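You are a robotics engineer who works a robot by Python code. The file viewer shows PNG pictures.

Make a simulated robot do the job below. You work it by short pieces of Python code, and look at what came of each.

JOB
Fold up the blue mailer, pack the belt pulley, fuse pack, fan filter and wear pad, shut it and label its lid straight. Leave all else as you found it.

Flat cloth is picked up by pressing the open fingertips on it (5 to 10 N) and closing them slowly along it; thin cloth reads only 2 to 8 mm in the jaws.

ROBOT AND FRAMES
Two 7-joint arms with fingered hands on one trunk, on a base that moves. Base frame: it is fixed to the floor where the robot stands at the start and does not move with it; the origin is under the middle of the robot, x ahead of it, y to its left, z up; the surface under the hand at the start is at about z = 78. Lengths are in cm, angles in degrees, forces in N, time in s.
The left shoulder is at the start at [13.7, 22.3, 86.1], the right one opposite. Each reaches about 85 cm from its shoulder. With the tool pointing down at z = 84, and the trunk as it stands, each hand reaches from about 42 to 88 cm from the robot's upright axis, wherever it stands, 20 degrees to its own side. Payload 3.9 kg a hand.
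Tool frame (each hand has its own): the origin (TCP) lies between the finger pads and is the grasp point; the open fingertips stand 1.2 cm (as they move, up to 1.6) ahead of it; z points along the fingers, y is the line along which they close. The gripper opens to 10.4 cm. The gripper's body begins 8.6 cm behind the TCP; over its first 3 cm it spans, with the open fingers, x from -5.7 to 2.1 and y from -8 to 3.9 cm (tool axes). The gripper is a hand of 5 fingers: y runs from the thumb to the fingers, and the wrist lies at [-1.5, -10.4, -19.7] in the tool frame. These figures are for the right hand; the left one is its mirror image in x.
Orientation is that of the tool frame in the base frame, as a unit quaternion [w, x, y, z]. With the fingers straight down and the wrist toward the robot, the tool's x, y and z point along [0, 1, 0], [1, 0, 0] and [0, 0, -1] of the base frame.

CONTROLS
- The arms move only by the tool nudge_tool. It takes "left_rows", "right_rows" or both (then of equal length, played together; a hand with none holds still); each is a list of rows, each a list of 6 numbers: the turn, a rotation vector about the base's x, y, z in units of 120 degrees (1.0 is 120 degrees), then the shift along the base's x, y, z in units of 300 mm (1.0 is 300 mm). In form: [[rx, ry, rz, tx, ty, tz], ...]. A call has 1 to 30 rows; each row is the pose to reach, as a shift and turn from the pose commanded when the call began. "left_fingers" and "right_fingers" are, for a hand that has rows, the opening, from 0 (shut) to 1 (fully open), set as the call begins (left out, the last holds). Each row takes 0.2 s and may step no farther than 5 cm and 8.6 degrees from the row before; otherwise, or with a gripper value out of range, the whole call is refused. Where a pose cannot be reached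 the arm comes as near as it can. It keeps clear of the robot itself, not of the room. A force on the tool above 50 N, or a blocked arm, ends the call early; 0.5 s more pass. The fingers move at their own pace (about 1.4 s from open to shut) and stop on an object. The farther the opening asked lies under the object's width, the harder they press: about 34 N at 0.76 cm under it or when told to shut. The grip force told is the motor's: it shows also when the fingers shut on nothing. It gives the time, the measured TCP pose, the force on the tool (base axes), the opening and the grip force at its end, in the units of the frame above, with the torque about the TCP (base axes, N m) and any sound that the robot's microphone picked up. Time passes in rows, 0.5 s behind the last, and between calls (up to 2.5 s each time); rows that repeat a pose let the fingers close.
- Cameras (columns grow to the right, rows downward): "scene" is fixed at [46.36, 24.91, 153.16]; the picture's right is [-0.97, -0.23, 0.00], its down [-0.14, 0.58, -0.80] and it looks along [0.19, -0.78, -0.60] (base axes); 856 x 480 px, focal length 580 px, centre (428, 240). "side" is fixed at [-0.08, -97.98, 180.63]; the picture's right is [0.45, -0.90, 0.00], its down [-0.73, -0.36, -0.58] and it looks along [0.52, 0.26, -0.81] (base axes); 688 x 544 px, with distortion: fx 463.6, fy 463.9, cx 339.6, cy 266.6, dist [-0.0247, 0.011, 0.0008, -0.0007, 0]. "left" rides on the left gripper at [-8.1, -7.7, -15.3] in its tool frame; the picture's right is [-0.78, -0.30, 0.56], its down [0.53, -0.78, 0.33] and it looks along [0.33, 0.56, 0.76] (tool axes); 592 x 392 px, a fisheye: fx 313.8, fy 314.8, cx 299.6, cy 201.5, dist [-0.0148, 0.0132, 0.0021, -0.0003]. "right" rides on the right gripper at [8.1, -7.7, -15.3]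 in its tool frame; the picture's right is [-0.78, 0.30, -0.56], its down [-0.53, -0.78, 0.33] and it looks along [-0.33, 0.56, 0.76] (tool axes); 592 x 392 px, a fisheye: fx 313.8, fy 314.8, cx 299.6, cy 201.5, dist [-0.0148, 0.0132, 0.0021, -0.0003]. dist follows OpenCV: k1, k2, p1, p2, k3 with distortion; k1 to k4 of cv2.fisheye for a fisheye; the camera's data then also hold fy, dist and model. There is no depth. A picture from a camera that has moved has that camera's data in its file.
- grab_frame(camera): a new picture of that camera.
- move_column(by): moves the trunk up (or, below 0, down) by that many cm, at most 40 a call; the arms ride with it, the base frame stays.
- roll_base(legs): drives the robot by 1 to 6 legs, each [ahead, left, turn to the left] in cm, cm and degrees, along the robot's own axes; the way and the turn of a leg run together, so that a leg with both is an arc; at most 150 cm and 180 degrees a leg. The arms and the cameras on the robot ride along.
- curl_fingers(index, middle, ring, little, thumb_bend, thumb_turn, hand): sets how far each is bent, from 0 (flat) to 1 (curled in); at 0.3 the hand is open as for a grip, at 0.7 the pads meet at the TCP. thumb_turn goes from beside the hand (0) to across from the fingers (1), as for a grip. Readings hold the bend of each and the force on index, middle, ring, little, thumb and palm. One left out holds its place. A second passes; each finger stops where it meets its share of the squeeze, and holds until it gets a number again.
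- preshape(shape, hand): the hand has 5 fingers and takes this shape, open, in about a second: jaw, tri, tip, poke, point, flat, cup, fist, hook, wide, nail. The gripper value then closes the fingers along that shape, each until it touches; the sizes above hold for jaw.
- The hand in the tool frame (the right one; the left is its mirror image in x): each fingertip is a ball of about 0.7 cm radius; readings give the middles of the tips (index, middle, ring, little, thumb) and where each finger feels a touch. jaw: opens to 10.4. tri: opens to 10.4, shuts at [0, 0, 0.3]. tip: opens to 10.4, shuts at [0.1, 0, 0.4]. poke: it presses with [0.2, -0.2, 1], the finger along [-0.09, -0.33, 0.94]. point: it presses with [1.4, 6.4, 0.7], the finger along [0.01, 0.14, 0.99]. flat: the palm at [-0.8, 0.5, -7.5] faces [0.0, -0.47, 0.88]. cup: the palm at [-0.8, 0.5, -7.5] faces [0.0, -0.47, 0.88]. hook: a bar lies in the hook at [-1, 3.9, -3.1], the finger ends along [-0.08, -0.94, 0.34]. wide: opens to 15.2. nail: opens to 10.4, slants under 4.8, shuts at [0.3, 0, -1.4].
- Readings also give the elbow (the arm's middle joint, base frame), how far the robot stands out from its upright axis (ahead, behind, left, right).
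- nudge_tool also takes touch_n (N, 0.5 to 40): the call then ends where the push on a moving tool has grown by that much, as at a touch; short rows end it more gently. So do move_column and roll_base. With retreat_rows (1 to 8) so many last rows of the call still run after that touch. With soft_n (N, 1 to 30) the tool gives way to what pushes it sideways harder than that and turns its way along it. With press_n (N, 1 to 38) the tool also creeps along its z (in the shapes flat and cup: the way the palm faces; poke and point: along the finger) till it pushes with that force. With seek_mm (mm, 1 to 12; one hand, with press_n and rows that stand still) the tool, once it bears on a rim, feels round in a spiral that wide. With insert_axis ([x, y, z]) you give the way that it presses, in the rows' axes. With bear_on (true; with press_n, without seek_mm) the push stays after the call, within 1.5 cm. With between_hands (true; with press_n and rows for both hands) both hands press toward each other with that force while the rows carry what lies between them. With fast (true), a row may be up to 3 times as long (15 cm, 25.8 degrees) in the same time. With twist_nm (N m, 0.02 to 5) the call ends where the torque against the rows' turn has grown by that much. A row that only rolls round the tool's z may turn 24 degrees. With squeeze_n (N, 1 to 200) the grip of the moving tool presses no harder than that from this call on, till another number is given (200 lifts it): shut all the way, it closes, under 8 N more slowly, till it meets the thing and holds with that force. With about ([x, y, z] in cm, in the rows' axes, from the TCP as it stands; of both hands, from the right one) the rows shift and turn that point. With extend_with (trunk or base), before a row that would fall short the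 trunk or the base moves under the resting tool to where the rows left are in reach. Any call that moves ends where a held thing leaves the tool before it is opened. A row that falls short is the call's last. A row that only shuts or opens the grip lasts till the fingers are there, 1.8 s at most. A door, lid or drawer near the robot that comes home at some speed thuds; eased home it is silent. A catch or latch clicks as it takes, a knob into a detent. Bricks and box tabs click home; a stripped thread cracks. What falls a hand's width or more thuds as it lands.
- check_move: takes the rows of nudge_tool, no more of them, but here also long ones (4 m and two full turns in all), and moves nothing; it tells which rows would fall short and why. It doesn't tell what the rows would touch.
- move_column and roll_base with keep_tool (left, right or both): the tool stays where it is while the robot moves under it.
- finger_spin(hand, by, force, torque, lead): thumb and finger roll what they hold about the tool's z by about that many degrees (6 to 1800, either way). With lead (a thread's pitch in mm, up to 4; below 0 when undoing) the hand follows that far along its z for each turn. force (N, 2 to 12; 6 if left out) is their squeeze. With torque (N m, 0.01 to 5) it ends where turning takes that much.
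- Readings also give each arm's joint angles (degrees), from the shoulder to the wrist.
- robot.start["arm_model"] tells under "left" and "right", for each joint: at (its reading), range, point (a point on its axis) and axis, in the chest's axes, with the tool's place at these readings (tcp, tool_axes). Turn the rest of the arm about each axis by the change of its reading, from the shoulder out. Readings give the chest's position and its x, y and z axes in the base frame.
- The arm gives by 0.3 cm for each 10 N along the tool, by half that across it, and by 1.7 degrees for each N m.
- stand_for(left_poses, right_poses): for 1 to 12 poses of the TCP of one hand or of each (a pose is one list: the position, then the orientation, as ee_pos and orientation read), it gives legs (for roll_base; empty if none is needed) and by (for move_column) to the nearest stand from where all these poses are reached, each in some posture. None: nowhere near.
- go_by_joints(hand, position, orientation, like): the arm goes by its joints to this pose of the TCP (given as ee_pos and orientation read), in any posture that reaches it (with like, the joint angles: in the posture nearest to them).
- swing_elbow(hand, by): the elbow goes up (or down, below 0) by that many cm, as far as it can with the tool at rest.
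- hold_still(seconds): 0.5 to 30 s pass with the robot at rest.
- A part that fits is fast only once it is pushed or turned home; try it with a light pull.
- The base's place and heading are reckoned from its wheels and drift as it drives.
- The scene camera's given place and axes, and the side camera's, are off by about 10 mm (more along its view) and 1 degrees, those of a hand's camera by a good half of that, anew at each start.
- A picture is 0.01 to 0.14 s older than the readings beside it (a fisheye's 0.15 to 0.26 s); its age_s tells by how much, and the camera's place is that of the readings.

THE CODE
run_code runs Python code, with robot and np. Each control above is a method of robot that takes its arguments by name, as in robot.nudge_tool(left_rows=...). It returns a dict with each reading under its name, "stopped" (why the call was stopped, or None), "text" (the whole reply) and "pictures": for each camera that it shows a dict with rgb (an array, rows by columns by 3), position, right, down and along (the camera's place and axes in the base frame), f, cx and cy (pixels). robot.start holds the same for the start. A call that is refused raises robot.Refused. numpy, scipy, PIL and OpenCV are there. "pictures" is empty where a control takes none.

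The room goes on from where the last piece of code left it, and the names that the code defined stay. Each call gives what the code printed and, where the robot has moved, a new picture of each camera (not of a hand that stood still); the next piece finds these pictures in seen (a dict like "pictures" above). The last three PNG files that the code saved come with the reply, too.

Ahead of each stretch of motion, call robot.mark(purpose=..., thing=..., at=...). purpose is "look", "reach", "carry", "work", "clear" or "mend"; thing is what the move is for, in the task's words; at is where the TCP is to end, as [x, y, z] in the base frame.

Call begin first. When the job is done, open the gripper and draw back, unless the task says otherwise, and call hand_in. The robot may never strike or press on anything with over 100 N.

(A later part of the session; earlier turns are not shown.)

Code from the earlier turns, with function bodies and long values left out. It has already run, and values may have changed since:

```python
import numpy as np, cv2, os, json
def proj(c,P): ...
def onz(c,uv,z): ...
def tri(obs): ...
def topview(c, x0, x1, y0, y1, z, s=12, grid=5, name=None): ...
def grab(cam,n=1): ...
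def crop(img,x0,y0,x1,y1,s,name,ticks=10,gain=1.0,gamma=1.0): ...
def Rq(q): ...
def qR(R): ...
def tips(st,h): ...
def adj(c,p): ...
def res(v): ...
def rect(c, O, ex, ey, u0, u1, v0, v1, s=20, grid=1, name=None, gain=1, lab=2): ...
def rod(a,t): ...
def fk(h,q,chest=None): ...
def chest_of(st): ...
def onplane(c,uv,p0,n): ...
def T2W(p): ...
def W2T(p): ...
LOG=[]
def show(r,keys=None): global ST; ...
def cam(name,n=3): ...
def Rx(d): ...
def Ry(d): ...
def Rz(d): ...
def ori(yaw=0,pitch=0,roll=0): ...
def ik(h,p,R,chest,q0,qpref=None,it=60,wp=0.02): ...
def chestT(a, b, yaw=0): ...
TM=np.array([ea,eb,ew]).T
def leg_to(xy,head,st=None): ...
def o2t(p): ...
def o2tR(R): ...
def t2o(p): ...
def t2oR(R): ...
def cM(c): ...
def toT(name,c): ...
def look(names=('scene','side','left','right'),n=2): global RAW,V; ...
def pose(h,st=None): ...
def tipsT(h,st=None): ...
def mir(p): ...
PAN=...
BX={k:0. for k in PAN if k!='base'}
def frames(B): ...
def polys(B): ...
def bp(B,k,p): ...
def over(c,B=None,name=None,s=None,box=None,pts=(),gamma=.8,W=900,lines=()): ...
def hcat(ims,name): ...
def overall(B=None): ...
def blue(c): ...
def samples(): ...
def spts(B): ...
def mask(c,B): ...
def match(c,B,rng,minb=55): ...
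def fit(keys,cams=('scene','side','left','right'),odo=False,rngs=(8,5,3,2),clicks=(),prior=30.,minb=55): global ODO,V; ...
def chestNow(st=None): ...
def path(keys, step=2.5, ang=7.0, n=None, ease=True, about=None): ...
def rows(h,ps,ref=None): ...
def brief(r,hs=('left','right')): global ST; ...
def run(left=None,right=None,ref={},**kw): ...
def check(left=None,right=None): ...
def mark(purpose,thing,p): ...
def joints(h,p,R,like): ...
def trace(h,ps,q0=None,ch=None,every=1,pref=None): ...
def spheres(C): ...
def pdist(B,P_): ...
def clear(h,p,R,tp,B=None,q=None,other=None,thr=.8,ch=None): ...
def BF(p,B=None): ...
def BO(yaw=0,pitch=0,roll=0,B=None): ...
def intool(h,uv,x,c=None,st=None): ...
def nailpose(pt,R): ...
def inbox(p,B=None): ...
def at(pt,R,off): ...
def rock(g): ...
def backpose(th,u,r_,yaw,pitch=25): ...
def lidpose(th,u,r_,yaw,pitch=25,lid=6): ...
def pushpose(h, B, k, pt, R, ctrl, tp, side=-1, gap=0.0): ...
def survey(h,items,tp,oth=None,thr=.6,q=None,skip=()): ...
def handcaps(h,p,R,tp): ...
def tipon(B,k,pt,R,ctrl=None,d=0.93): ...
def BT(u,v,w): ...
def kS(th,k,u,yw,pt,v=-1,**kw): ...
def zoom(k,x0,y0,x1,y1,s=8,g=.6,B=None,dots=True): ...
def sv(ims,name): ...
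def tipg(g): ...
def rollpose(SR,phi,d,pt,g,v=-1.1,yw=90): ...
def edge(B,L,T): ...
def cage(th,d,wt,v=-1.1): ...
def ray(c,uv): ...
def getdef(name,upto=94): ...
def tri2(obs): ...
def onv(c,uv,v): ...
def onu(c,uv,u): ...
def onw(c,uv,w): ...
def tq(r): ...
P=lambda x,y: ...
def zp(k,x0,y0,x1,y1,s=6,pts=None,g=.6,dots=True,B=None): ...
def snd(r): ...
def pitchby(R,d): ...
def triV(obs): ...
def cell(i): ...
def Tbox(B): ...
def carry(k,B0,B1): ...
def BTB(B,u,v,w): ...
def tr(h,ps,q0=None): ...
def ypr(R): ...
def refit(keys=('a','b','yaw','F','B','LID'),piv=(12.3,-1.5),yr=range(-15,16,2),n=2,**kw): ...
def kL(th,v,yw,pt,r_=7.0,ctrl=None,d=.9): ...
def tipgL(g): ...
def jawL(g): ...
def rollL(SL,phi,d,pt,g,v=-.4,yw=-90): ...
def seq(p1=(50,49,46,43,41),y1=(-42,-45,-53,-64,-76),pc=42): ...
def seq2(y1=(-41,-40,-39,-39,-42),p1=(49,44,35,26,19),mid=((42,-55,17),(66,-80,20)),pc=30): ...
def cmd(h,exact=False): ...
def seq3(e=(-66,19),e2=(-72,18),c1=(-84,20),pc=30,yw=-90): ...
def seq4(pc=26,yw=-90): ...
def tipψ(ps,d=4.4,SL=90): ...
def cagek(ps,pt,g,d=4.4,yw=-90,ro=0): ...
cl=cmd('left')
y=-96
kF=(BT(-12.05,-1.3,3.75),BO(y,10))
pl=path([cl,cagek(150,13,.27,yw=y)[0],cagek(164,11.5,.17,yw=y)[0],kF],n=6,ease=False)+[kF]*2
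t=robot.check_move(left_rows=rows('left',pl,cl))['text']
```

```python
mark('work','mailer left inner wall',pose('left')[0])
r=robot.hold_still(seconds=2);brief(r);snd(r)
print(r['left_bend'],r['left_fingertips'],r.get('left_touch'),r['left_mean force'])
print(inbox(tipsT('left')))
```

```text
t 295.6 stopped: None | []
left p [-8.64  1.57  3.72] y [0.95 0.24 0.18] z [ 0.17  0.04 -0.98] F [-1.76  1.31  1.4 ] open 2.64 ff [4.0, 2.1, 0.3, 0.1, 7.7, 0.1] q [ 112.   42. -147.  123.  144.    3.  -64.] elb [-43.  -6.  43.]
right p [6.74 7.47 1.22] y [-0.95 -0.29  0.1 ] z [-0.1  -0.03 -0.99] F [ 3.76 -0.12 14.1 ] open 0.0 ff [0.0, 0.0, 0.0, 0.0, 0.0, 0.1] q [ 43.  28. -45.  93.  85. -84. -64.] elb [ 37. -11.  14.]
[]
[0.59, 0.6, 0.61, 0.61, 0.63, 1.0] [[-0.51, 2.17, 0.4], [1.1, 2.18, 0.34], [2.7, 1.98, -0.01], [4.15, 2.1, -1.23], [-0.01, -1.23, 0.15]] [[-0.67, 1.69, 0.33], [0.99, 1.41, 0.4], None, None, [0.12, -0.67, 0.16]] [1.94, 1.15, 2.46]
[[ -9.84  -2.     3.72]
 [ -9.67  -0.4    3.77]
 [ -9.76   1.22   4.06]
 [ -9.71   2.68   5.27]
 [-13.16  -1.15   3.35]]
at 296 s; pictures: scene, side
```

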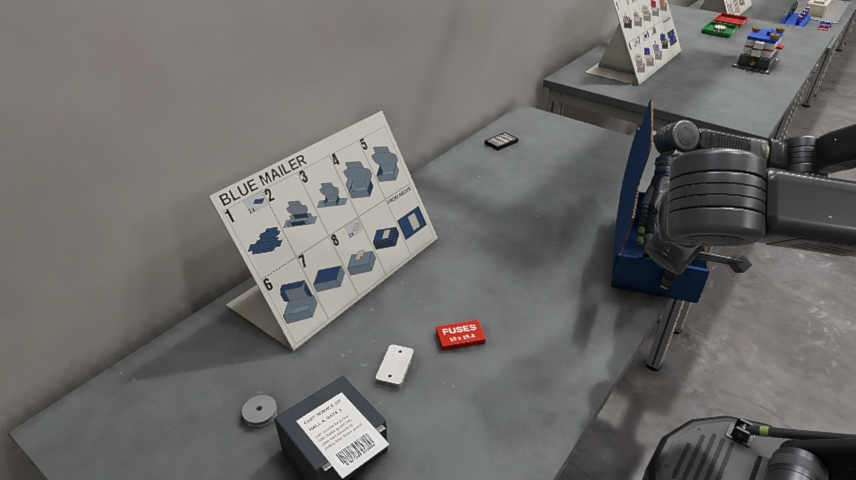

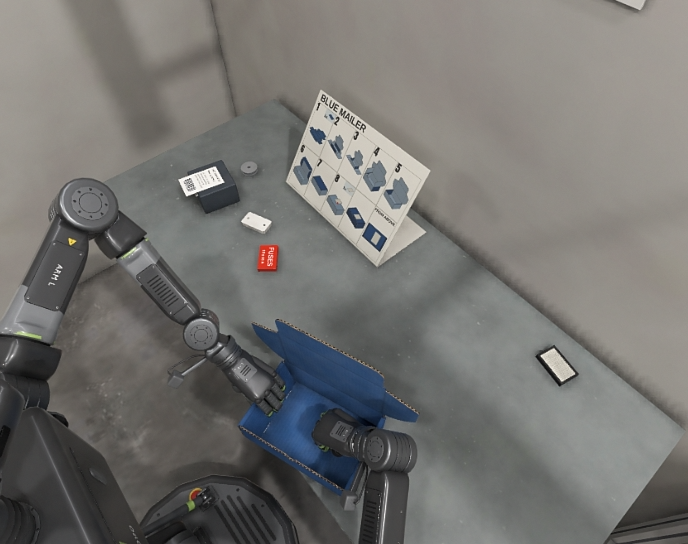

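```python
look(n=3)
def crop(k,x0,y0,x1,y1,s,gam=.6):
    im=V[k]['rgb'][y0:y1,x0:x1].astype(float)/255
    im=(np.clip(im,0,1)**gam*255).astype(np.uint8)
    return cv2.resize(im,None,fx=s,fy=s,interpolation=cv2.INTER_CUBIC)
import cv2
print(getdef('sv'))
sv([zp('left',180,120,430,360,4,dots=False)],'d1.png')
sv([zp('right',250,0,480,190,5,dots=False)],'d2.png')
sv([zp('side',225,345,315,450,8,dots=False),zp('scene',600,220,720,310,6,dots=False)],'d3.png')
```

```text
(77, 'def sv(ims,name):\n    H=max(i.shape[0] for i in ims);Image.fromarray(np.hstack([np.pad(i,((0,H-i.shape[0]),(0,4),(0,0))) for i in ims])).save(name)')
at 296 s; pictures: d1.png, d2.png, d3.png
```

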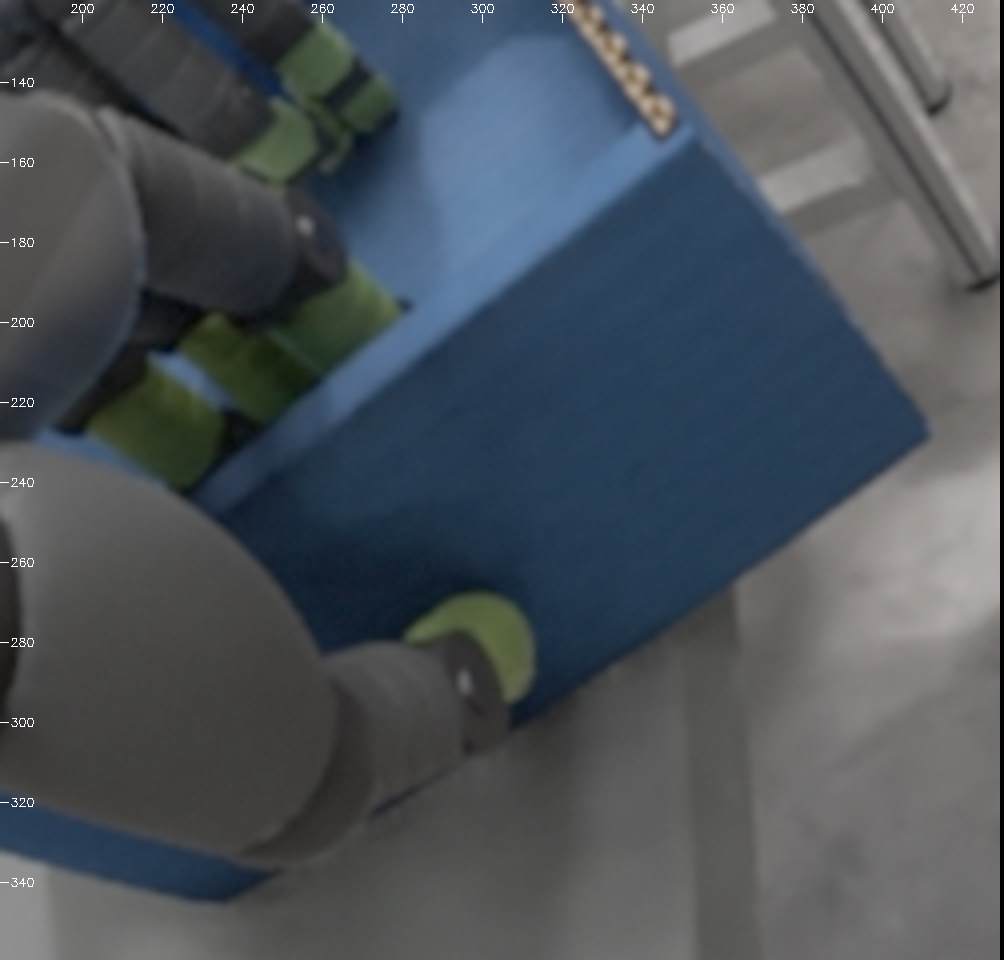

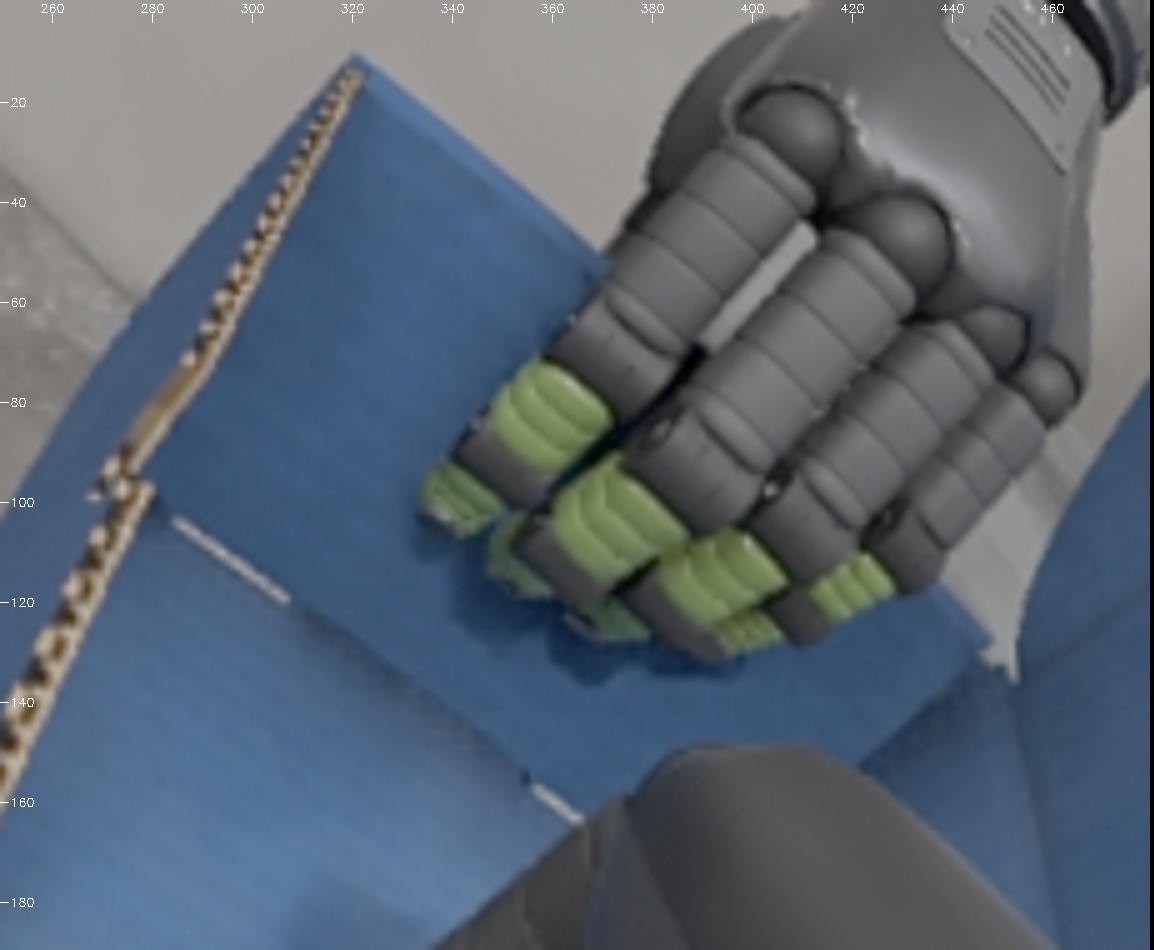

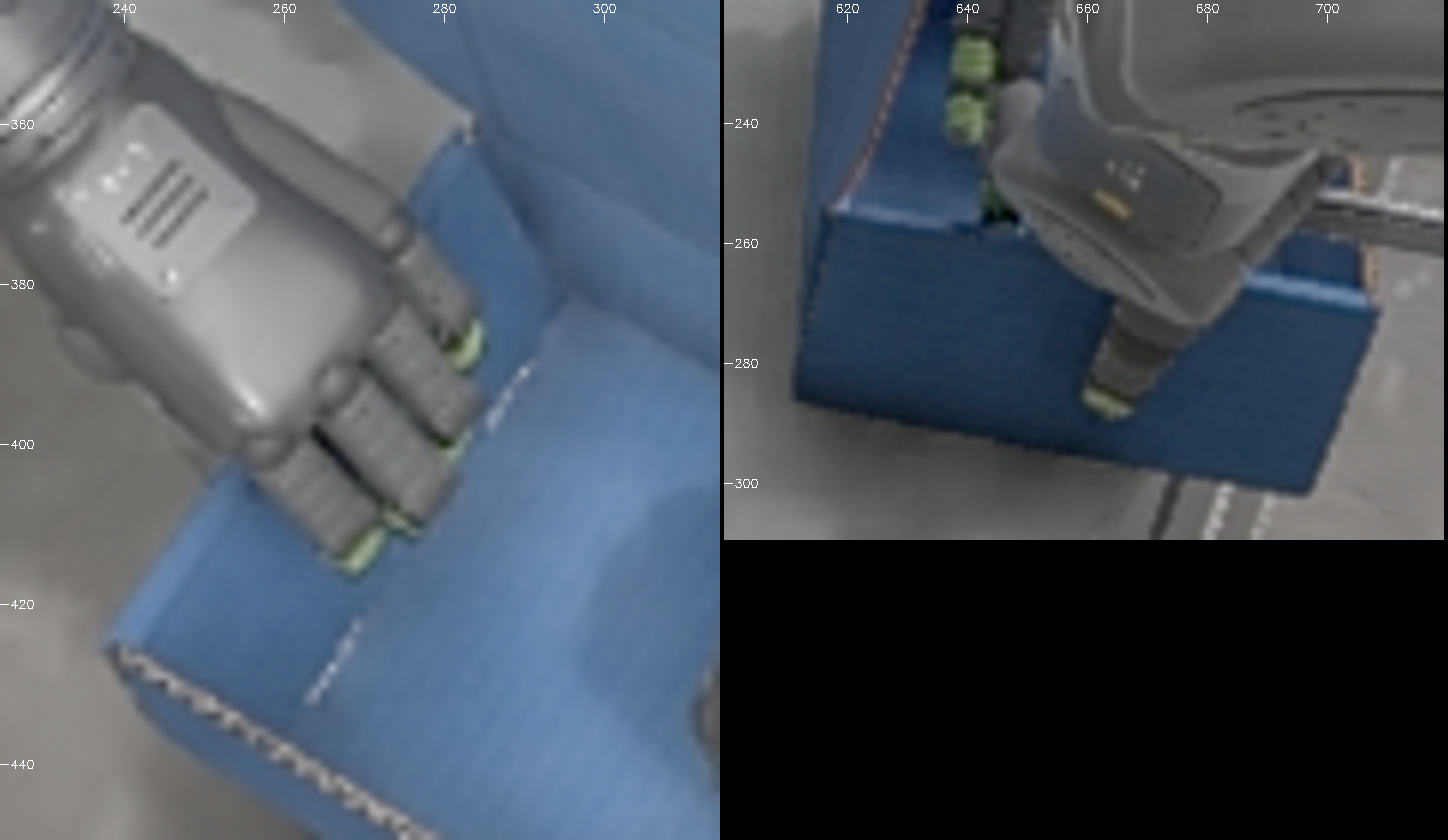

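```python
mark('work','mailer left inner wall',pose('left')[0])
r=robot.nudge_tool(left_rows=[[0.,0,0,0,0,0]]*7,left_fingers=0,squeeze_n=34);brief(r);print(snd(r))
print(r['left_bend'],r['left_fingertips'],r.get('left_touch'),r.get('left_mean force'),r['left_finger_force'],r.get('right_still pressing with'))
print(inbox(tipsT('left')))
look(n=2)
sv([zp('left',180,120,430,360,3,dots=False),zp('right',250,0,480,190,4,dots=False)],'d1.png')
```

```text
t 297.1 stopped: None | ["left joints allow a turn about the tool's z of: [200.0, 0.0]"]
left p [-8.82  1.44  3.86] y [0.95 0.24 0.18] z [ 0.18  0.04 -0.98] F [-5.84  0.42  3.2 ] open 1.94 ff [13.3, 5.9, 2.5, 0.0, 27.0, 0.0] q [ 112.   42. -147.  123.  144.    3.  -65.] elb [-43.  -6.  43.]
right p [6.74 7.47 1.22] y [-0.95 -0.29  0.1 ] z [-0.1  -0.03 -0.99] F [ 3.58  0.78 14.  ] open 0.0 ff [0.0, 0.0, 0.1, 0.0, 0.0, 0.0] q [ 43.  28. -45.  93.  85. -84. -64.] elb [ 37. -11.  14.]
[]
None
[0.63, 0.64, 0.65, 0.62, 0.66, 1.0] [[-0.51, 1.74, 0.29], [1.15, 1.76, 0.21], [2.75, 1.51, -0.06], [4.26, 1.97, -1.19], [-0.05, -0.97, 0.06]] [[-0.57, 1.4, 0.24], [1.15, 1.25, 0.16], [2.67, 1.12, -0.09], None, [0.04, -0.51, 0.18]] [2.21, 3.9, 3.75] 33.8 14
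[[-10.49  -2.02   3.89]
 [-10.31  -0.37   3.97]
 [-10.44   1.25   4.18]
 [-10.03   2.73   5.36]
 [-13.14  -1.28   3.63]]
at 300 s; pictures: scene, left, side, d1.png
```

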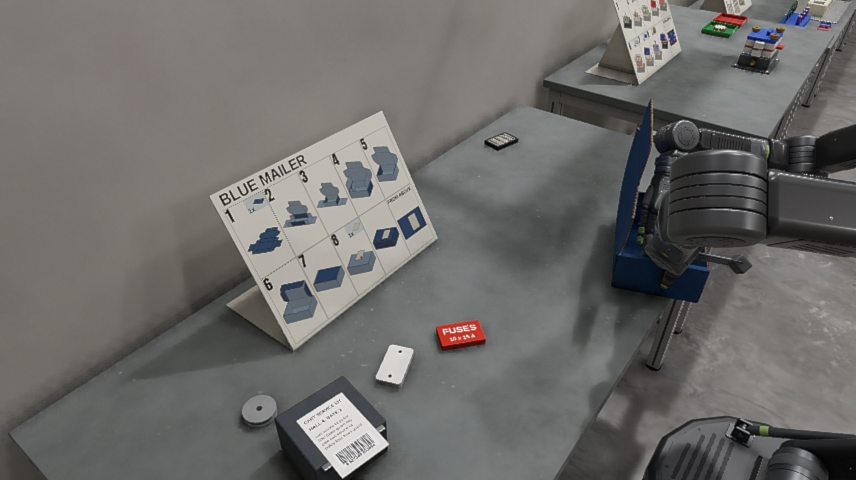

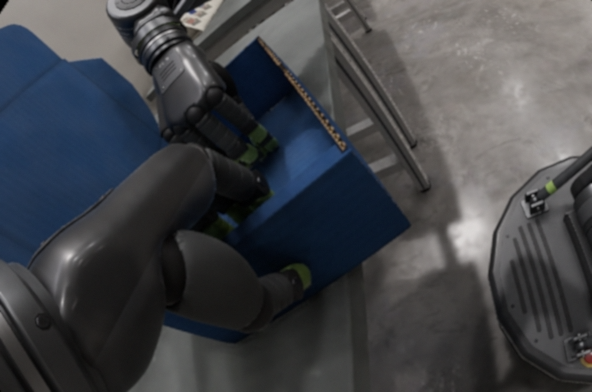

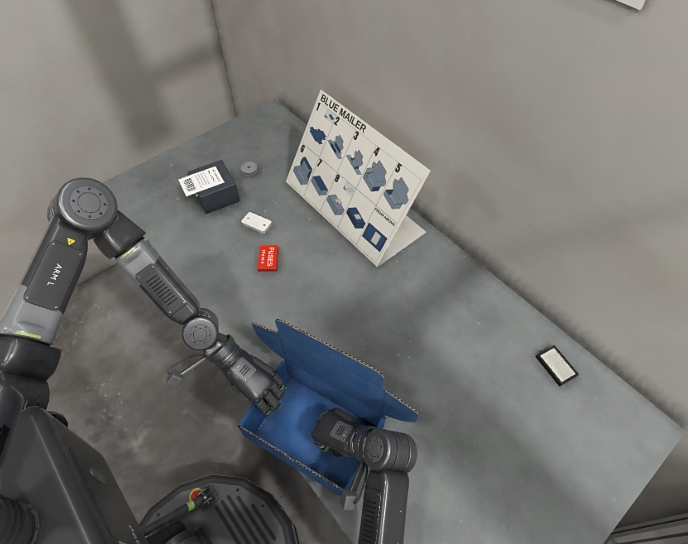

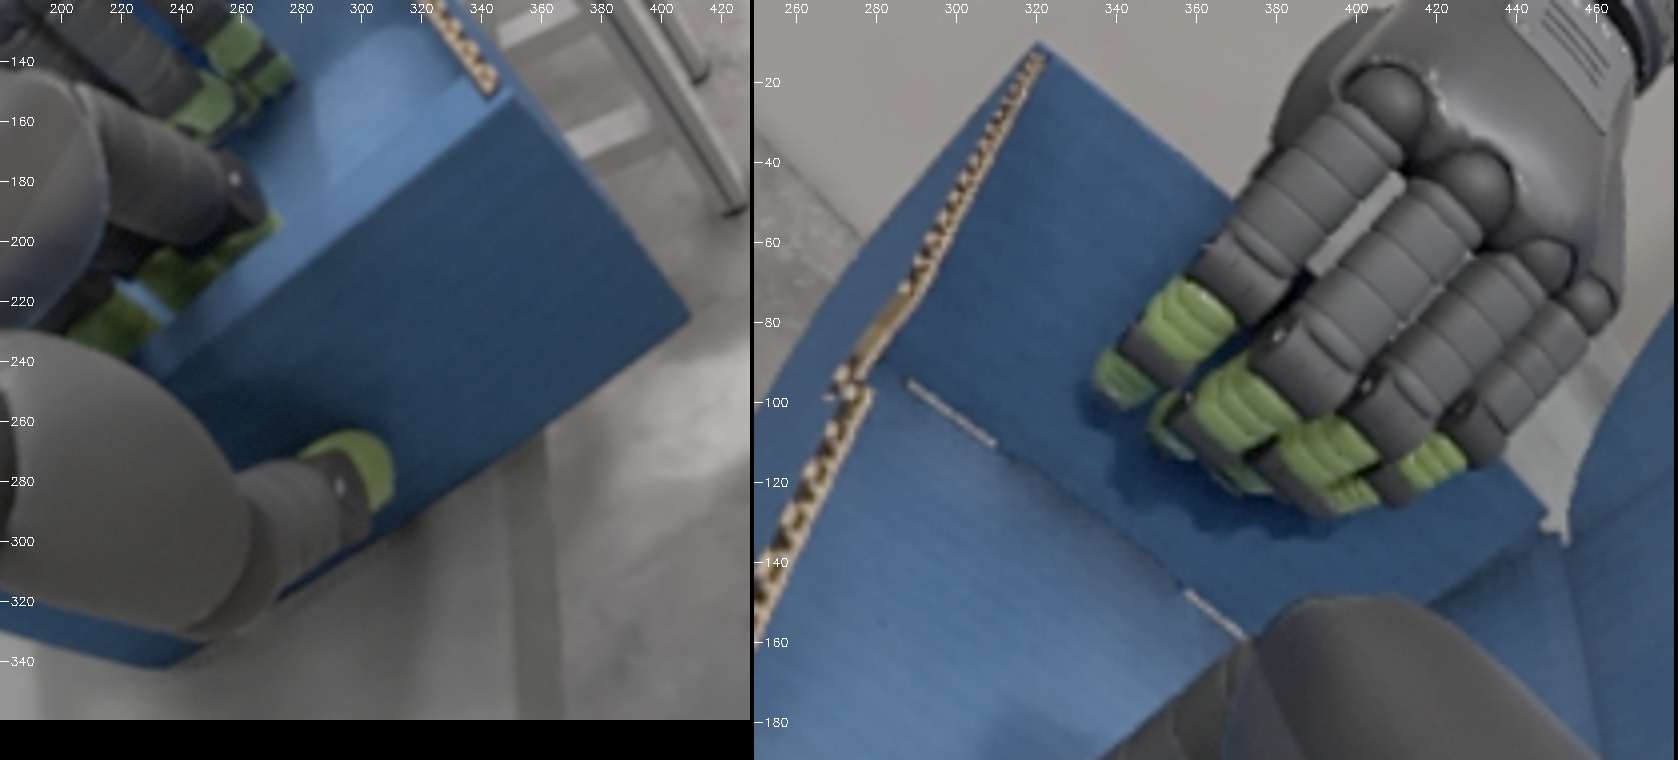

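```python
look(n=4)
BX['TL']=70;BX['IL']=100
fit(['a','b','yaw','B','LID','F'])
print(PAN['IL'],PAN['TL'],PAN['EBL'],PAN['EFL'])
sv([zp('side',225,345,315,450,9,dots=False),zp('scene',600,230,720,310,7,dots=False)],'d1.png')
sv([zp('right',400,80,480,170,10,dots=False),zp('right',270,0,370,120,8,dots=False)],'d2.png')
sv([zp('left',300,120,380,200,10,dots=False),zp('left',120,280,280,360,6,dots=False)],'d3.png')
```

```text
{'a': (2.18, 0.0), 'b': (6.87, 0.0), 'yaw': (20.05, 0.1), 'B': (84.21, 0.3), 'LID': (8.92, 0.5), 'F': (93.47, 0.8)} ODO [-0.5  0.   0. ] {'scene': 177, 'side': 203, 'left': 141, 'right': 116} med 0.41
('TL', (-21.1, 0), (0, 1), [(-21.1, -7.75), (-28.7, -7.45), (-28.7, 7.45), (-21.1, 7.75)]) ('SL', (-20.4, 0), (0, 1), [(-20.4, -7.75), (-21.1, -7.75), (-21.1, 7.75), (-20.4, 7.75)]) ('B', (-12.25, 0), (0, 1), [(-12.25, 8.35), (-19.8, 8.35), (-19.8, 14.1), (-17.4, 15.3), (-12.25, 15.7)]) ('F', (-12.25, 0), (0, 1), [(-12.25, -8.35), (-19.8, -8.35), (-19.8, -14.1), (-17.4, -15.3), (-12.25, -15.7)])
at 300 s; pictures: d1.png, d2.png, d3.png
```

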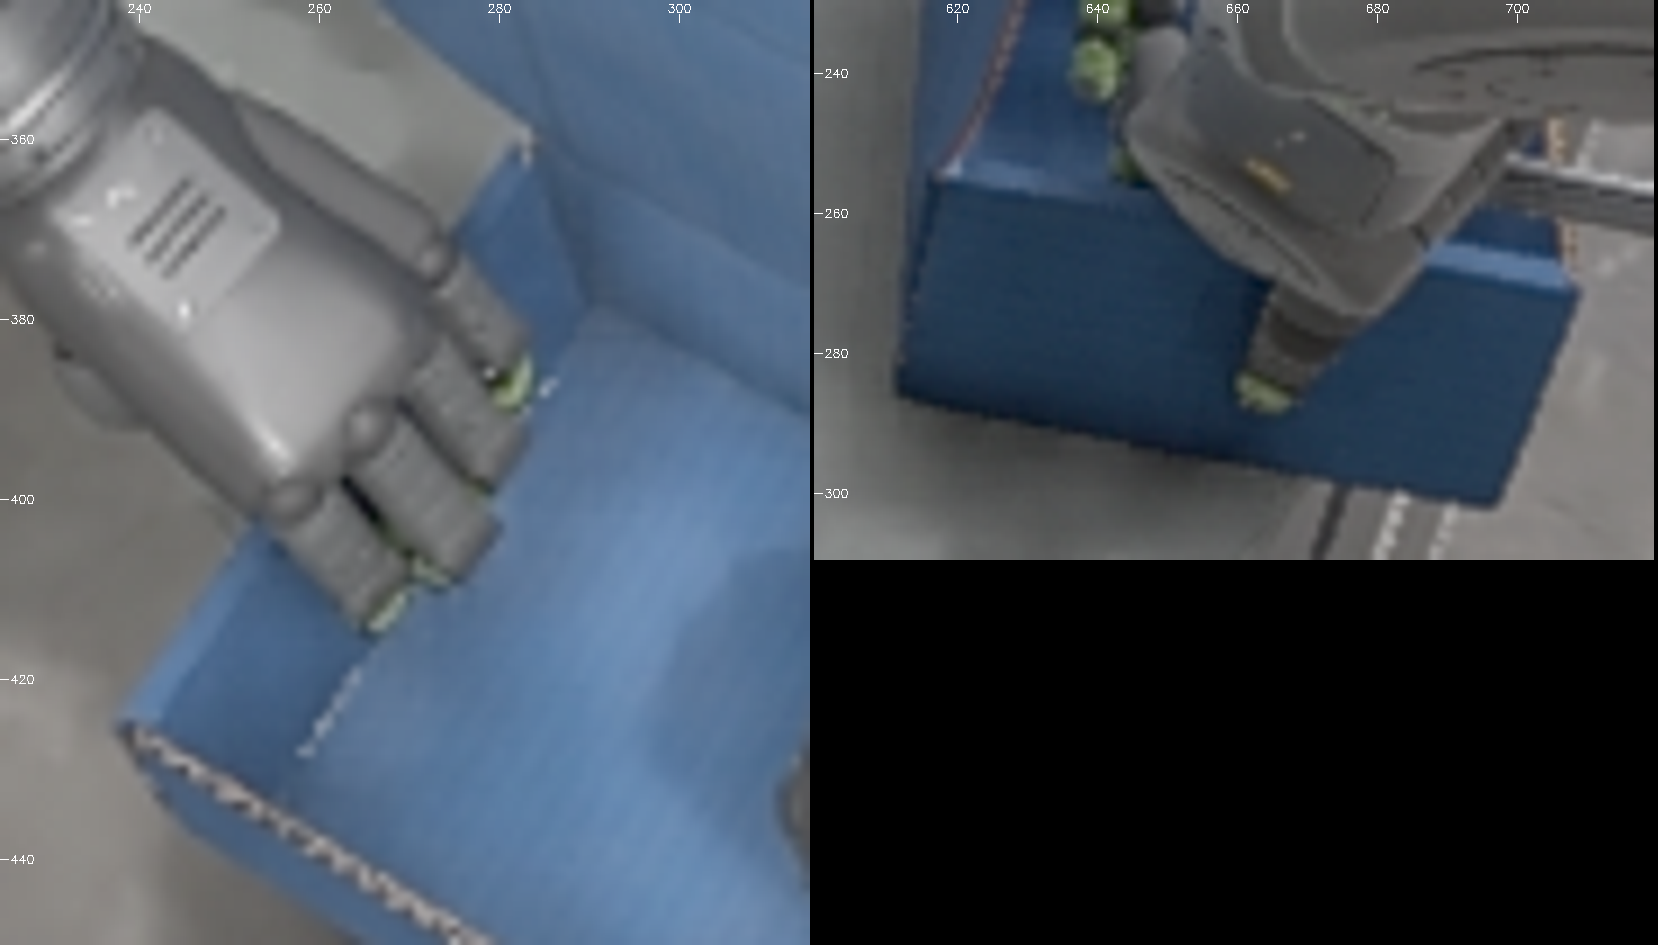

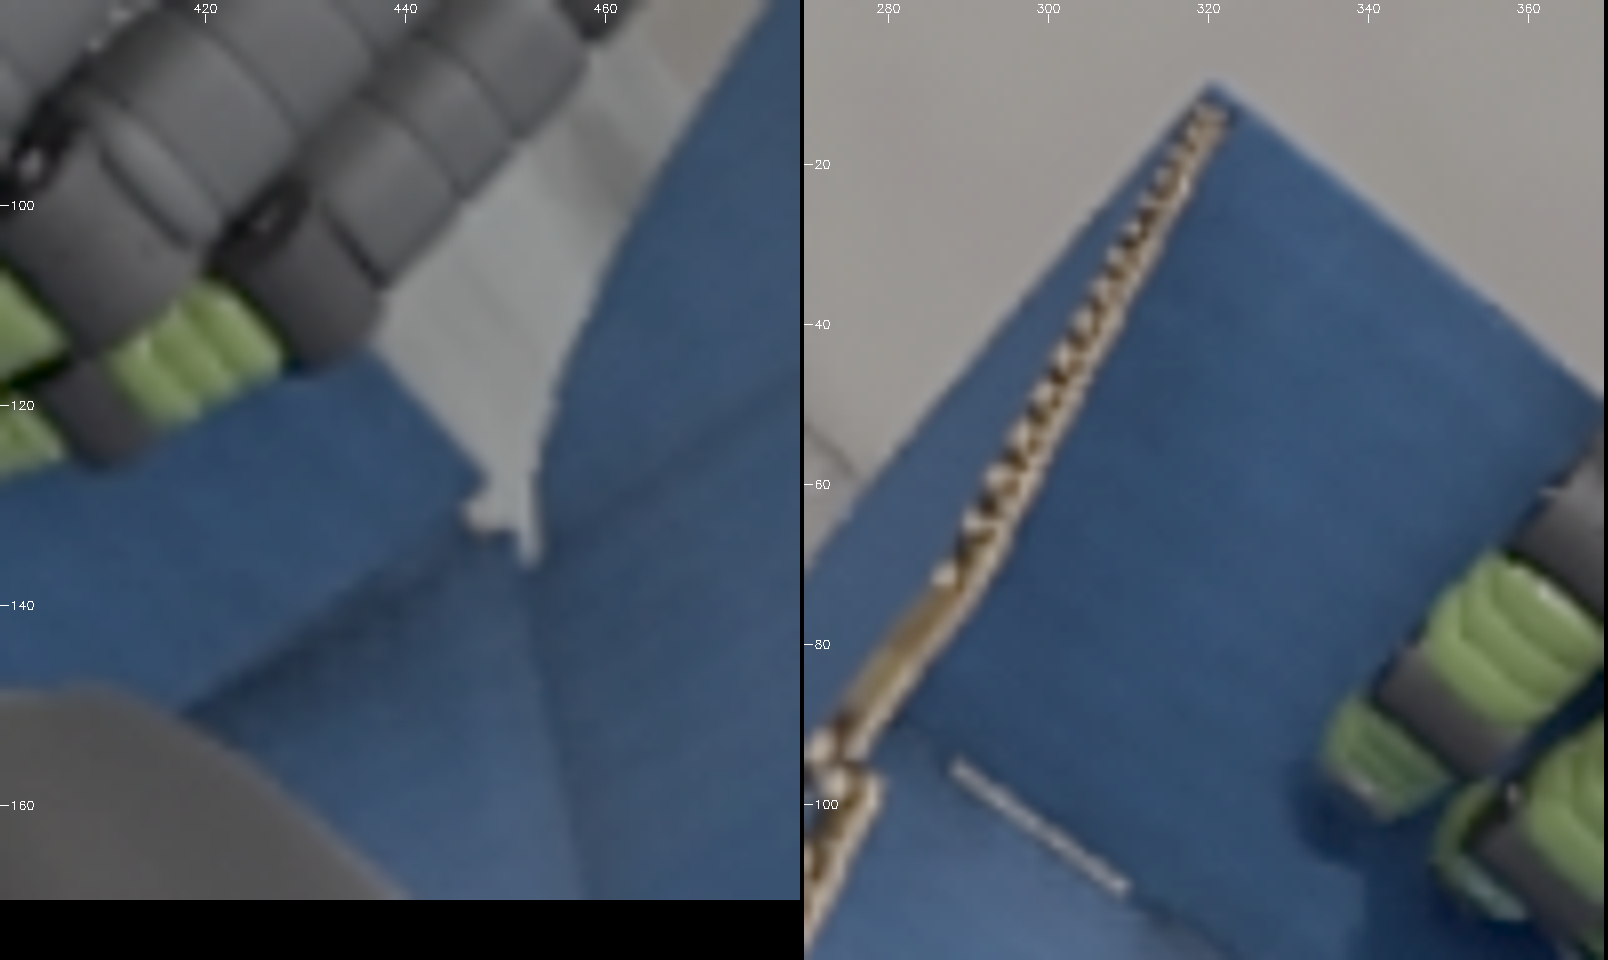

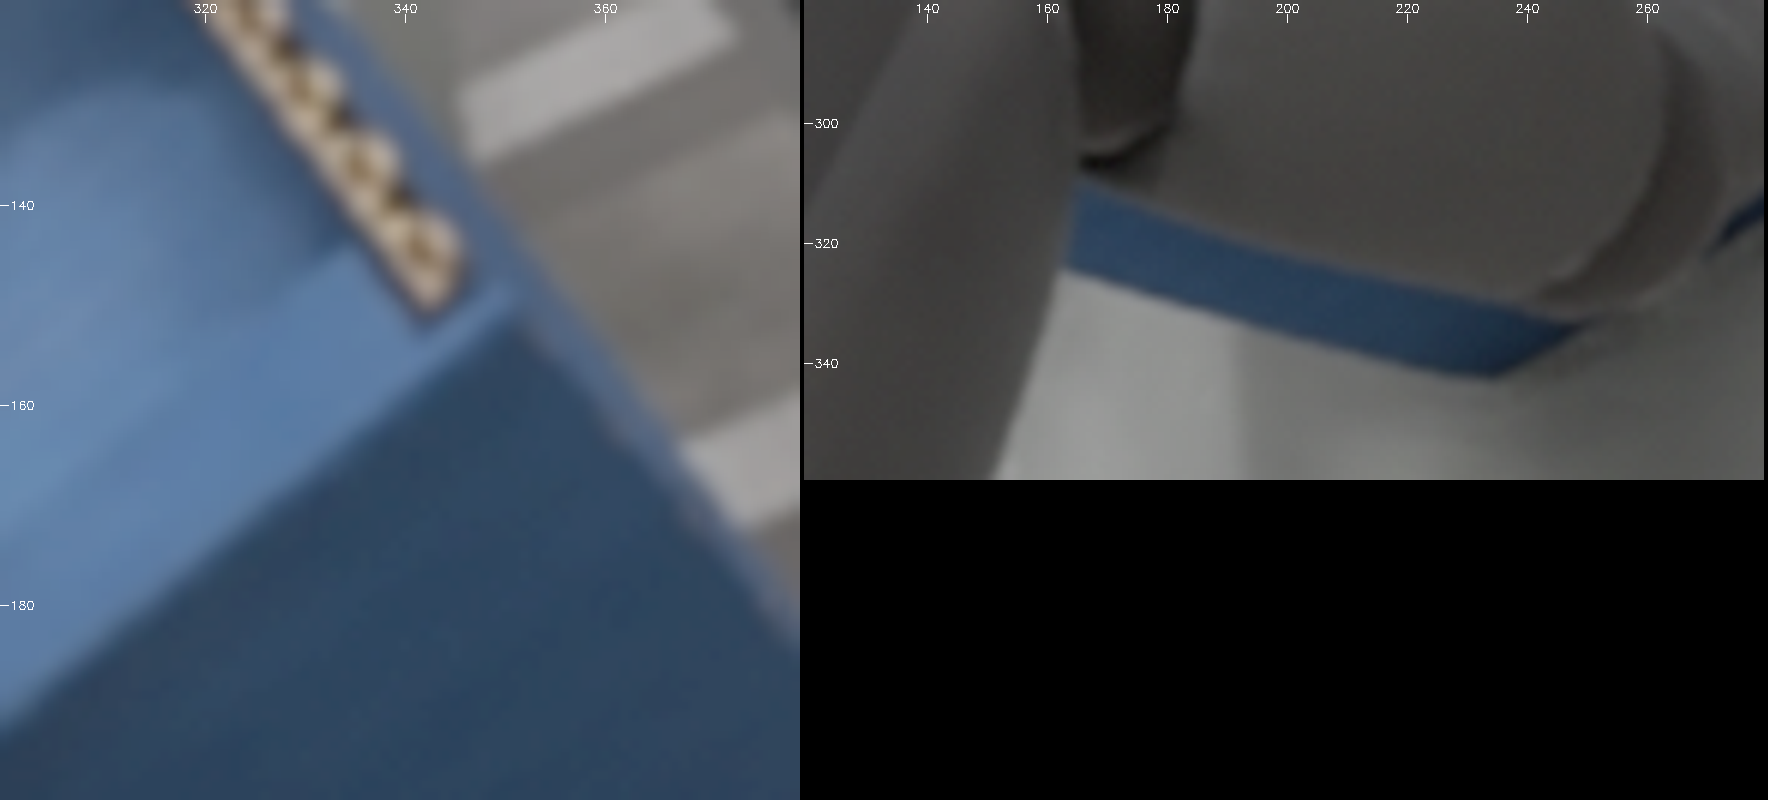

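```python
print(inbox(triV([('right',(288.2,94.8)),('side',(258.2,428.3))])))
print(inbox(triV([('right',(310,110.8)),('side',(264.3,418.8))])))
for uv in[(288.2,94.8),(310,110.8)]:
    print('right w',[inbox(onw(V['right'],uv,w)).round(2) if False else np.round(onw(V['right'],uv,w),2) for w in(.3,.6)])
for uv in[(258.2,428.3),(264.3,418.8),(286,387)]:
    print('side w',[np.round(onw(V['side'],uv,w),2) for w in(.3,.6)])
print('strip L inner edge',[np.round(onv(V['left'],uv,-7.75),2) for uv in[(350,147.5),(351.5,150)]])
print('top corner',inbox(triV([('right',(320.5,10)),('left',(349.5,147.5))])))
print('R strip top back',[np.round(onv(V['right'],(448,127.5),7.75),2)], 'B top',np.round(onu(V['right'],(451,132.5),-12.25),2))
print('F top left corner',inbox(triV([('right',(321,12)),('left',(342.5,151))])))
```

```text
Traceback (most recent call last):
  File "code178", line 1, in <module>
    print(inbox(triV([('right',(288.2,94.8)),('side',(258.2,428.3))])))
          ~~~~~^^^^^^^^^^^^^^^^^^^^^^^^^^^^^^^^^^^^^^^^^^^^^^^^^^^^^^^
  File "code29", line 4, in inbox
    B=B or BX;return (np.asarray(p)-[B['a'],B['b'],0])@Rz(B['yaw'])
                      ~~~~~~~~~~^^^
ValueError: setting an array element with a sequence. The requested array has an inhomogeneous shape after 1 dimensions. The detected shape was (2,) + inhomogeneous part.
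at 300 s; pictures: none, as the robot has not moved
```

```python
print(triV([('right',(288.2,94.8)),('side',(258.2,428.3))]))
print(triV([('right',(310,110.8)),('side',(264.3,418.8))]))
for uv in[(288.2,94.8),(310,110.8)]:
    print('right w',[np.round(onw(V['right'],uv,w),2) for w in(.3,.6)])
for uv in[(258.2,428.3),(264.3,418.8),(286,387)]:
    print('side w',[np.round(onw(V['side'],uv,w),2) for w in(.3,.6)])
print('strip L outer edge',[np.round(onv(V['left'],uv,-7.75),2) for uv in[(350,147.5),(351.5,150)]])
print('top corner',triV([('right',(320.5,10)),('left',(349.5,147.5))]))
print('R strip top back',[np.round(onv(V['right'],(448,127.5),7.75),2)], 'B top',np.round(onu(V['right'],(451,132.5),-12.25),2))
print('F top left corner',triV([('right',(321,12)),('left',(342.5,151))]))
```

```text
(array([-5.94, -1.84,  0.4 ]), [('right', array([0.6, 0.4])), ('side', array([-0.6,  0.9]))])
(array([-6.84,  0.48,  0.36]), [('right', array([0.2, 0.1])), ('side', array([-0.2,  0.3]))])
right w [array([-10.75,  -5.44,   0.3 ]), array([-10.3 ,  -5.52,   0.6 ])]
right w [array([-10.75,  -2.9 ,   0.3 ]), array([-10.29,  -3.03,   0.6 ])]
side w [array([-10.63,  -5.16,   0.3 ]), array([-10.54,  -5.21,   0.6 ])]
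side w [array([-10.67,  -2.82,   0.3 ]), array([-10.58,  -2.87,   0.6 ])]
side w [array([-10.54,   5.58,   0.3 ]), array([-10.45,   5.5 ,   0.6 ])]
strip L outer edge [array([-3.9 , -7.75,  0.52]), array([-4.85, -7.75,  1.04])]
top corner (array([-6.84, -5.02,  7.94]), [('right', array([0.1, 0. ])), ('left', array([ 0.1, -0.1]))])
R strip top back [array([-11.7 ,   7.75,   8.25])] B top [-12.25   8.84   7.96]
F top left corner (array([-6.77, -4.74,  7.89]), [('right', array([1.2, 0.8])), ('left', array([ 2.2, -1.4]))])
at 300 s; pictures: none, as the robot has not moved
```

```python
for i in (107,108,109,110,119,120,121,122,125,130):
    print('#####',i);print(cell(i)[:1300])
for i in range(74,91):
    r=LOG[i];print(i,r['time_s'],r['right_opening'],'Rp',o2t(r['right_ee_pos']).round(2),'RF',(TM.T@np.array(r['right_wrist_force'])).round(1),'Lp',o2t(r['left_ee_pos']).round(2),'LF',(TM.T@np.array(r['left_wrist_force'])).round(1),r['right_bend'])
```

```text
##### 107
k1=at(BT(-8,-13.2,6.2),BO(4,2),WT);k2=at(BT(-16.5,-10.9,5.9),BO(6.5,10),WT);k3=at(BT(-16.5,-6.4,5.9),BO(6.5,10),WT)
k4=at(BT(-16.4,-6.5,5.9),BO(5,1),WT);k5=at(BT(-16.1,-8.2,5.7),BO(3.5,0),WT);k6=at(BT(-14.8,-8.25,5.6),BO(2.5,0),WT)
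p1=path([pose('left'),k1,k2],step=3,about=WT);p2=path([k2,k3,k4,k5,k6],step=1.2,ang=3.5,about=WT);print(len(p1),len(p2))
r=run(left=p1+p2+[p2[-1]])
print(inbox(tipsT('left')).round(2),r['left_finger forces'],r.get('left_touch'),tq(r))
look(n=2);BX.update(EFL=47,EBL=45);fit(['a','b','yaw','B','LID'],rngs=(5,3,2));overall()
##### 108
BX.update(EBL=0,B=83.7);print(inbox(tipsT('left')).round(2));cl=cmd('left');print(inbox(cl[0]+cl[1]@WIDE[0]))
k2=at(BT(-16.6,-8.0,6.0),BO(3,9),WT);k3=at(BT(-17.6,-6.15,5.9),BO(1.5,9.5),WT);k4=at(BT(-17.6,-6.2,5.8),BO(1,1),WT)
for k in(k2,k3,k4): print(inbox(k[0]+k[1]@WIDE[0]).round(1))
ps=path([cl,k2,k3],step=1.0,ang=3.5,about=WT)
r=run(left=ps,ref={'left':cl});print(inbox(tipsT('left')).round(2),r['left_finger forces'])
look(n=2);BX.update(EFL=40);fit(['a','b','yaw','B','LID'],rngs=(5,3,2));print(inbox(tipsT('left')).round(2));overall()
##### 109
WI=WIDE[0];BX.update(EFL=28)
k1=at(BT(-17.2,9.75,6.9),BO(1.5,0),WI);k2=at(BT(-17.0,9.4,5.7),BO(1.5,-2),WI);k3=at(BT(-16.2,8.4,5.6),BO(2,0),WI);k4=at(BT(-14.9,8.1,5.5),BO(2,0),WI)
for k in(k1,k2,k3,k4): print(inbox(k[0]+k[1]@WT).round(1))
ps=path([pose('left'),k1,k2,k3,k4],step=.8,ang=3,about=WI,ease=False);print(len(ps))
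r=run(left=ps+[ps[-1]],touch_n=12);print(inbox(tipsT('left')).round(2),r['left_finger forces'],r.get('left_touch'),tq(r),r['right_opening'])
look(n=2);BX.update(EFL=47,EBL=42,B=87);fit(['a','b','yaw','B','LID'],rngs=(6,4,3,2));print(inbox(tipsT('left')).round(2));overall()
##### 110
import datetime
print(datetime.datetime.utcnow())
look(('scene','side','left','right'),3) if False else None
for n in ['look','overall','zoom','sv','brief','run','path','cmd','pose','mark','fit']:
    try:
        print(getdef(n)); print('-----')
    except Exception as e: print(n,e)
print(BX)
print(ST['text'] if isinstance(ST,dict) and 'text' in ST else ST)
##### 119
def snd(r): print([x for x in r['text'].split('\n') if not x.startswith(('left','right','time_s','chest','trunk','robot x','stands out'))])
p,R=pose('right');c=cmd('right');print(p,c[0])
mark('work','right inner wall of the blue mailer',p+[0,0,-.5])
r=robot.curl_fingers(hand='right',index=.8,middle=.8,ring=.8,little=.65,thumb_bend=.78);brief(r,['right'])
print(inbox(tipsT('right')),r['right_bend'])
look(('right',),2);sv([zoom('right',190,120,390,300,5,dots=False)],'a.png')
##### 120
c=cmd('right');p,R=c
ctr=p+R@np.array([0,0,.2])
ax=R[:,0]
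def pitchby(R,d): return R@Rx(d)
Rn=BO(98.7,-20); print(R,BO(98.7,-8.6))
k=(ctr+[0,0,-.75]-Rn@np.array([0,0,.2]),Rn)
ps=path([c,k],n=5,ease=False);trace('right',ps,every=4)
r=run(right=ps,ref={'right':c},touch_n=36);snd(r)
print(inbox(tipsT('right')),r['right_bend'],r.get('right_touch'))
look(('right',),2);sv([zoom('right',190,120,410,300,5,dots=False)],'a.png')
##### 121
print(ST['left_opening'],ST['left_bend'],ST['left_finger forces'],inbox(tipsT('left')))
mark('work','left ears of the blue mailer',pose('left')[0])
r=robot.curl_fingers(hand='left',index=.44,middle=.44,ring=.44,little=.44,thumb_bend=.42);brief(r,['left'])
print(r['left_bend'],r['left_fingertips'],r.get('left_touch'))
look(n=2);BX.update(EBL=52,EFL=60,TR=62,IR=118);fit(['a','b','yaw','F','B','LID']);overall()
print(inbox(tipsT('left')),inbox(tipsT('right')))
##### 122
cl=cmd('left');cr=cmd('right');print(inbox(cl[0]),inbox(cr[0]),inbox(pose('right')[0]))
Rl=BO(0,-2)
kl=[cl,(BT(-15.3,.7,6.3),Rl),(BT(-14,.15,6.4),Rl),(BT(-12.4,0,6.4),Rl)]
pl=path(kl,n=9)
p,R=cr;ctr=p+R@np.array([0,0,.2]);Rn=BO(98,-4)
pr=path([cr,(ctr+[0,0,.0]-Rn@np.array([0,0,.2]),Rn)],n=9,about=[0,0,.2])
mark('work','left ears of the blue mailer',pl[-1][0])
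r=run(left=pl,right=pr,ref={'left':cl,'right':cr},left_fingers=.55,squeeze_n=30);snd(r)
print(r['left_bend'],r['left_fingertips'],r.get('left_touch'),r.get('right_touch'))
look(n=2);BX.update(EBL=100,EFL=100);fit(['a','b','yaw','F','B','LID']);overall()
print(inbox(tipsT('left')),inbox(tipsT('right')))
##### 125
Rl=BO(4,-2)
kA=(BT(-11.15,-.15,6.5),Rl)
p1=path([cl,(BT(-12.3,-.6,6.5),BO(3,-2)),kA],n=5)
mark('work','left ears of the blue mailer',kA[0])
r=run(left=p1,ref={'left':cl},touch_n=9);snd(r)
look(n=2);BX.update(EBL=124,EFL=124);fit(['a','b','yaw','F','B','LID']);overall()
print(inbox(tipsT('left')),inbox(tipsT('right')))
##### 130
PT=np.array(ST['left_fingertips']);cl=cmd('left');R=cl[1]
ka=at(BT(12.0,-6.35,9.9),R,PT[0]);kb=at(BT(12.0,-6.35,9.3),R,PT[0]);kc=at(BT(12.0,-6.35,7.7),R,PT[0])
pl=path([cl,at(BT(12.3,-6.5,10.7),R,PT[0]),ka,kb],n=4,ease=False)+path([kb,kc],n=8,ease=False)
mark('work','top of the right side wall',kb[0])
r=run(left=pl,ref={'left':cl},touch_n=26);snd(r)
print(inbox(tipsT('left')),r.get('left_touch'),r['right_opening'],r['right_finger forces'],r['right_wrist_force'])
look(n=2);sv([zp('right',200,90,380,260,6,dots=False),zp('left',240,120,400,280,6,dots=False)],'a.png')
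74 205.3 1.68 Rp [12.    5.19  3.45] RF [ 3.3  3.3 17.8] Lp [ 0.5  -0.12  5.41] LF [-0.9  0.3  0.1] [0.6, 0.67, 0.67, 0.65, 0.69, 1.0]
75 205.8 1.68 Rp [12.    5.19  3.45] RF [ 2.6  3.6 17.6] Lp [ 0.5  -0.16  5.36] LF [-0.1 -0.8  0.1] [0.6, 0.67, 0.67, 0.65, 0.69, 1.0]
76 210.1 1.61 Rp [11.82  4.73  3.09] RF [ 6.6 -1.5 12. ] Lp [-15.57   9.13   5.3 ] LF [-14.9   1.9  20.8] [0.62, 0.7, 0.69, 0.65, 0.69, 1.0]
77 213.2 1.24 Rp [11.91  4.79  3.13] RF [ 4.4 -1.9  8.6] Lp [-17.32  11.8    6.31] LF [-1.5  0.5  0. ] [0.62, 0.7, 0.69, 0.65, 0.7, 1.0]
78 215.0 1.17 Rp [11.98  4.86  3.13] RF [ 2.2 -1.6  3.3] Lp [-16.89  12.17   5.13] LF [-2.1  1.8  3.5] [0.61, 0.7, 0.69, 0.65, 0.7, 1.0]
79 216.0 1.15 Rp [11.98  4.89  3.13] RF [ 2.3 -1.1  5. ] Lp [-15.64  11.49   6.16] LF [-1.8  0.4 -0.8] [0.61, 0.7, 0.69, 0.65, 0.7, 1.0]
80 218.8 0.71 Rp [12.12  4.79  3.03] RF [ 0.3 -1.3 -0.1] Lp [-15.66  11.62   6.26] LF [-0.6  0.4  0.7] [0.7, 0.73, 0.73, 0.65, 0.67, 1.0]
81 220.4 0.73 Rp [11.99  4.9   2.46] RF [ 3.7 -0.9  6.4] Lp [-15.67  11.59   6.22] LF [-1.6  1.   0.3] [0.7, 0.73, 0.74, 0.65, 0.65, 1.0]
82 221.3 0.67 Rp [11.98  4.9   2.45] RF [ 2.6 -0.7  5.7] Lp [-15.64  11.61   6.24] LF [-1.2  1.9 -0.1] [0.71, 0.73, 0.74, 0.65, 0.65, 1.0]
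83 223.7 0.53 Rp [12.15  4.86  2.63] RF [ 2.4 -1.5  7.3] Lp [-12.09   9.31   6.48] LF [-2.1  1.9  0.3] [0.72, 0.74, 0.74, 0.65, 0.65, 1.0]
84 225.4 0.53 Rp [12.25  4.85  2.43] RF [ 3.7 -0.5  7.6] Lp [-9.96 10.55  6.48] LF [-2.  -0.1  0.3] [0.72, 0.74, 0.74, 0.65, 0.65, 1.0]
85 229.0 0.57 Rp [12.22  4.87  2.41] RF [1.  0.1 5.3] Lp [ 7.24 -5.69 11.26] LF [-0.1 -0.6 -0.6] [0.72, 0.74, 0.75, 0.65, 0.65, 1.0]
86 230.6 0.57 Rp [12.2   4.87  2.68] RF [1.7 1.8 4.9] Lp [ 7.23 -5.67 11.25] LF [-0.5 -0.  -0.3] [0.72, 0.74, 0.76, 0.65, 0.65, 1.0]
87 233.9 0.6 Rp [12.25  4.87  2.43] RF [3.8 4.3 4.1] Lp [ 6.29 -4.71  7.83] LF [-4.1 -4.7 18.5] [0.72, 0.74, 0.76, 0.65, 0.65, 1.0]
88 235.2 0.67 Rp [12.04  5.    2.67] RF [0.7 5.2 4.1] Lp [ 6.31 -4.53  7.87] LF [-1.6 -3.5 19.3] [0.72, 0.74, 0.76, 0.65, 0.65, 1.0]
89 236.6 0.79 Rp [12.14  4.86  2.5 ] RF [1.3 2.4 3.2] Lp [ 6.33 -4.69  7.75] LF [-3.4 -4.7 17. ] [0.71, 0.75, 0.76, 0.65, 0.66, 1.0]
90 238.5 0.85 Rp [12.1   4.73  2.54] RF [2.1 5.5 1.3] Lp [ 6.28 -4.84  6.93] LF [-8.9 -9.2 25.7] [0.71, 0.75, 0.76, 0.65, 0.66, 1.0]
at 300 s; pictures: none, as the robot has not moved
```

```python
mark('work','left inner wall of the blue mailer',pose('left')[0])
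r=robot.curl_fingers(hand='left',index=.8,middle=.8,ring=.8,little=.65,thumb_bend=.76);brief(r);snd(r)
print(inbox(tipsT('left')),r['left_bend'],r.get('left_touch'))
look(n=2)
sv([zp('left',180,120,430,360,3,dots=False),zp('right',250,0,480,190,4,dots=False)],'d1.png')
```

```text
t 300.5 stopped: None | []
left p [-8.7   1.49  3.78] y [0.96 0.24 0.17] z [ 0.17  0.03 -0.99] F [-3.72  0.03  5.3 ] open 0.72 ff [7.7, 5.1, 5.1, 0.0, 19.9, 0.0] q [ 113.   41. -147.  123.  144.    3.  -64.] elb [-43.  -6.  43.]
right p [6.74 7.47 1.22] y [-0.95 -0.29  0.11] z [-0.1  -0.03 -0.99] F [ 2.98  0.41 14.  ] open 0.0 ff [0.1, 0.0, 0.0, 0.0, 0.0, 0.0] q [ 43.  28. -45.  93.  85. -84. -64.] elb [ 37. -11.  14.]
[]
[[-11.29  -2.07   3.95]
 [-11.2   -0.33   4.02]
 [-11.25   1.28   4.2 ]
 [-10.27   2.9    5.16]
 [-13.05  -1.05   3.18]] [0.71, 0.71, 0.71, 0.65, 0.69, 1.0] [[-0.78, 0.5, 0.02], [0.94, 0.28, -0.24], [2.69, 0.22, -0.48], None, [0.09, -0.67, 0.38]]
at 301 s; pictures: scene, left, side, d1.png
```

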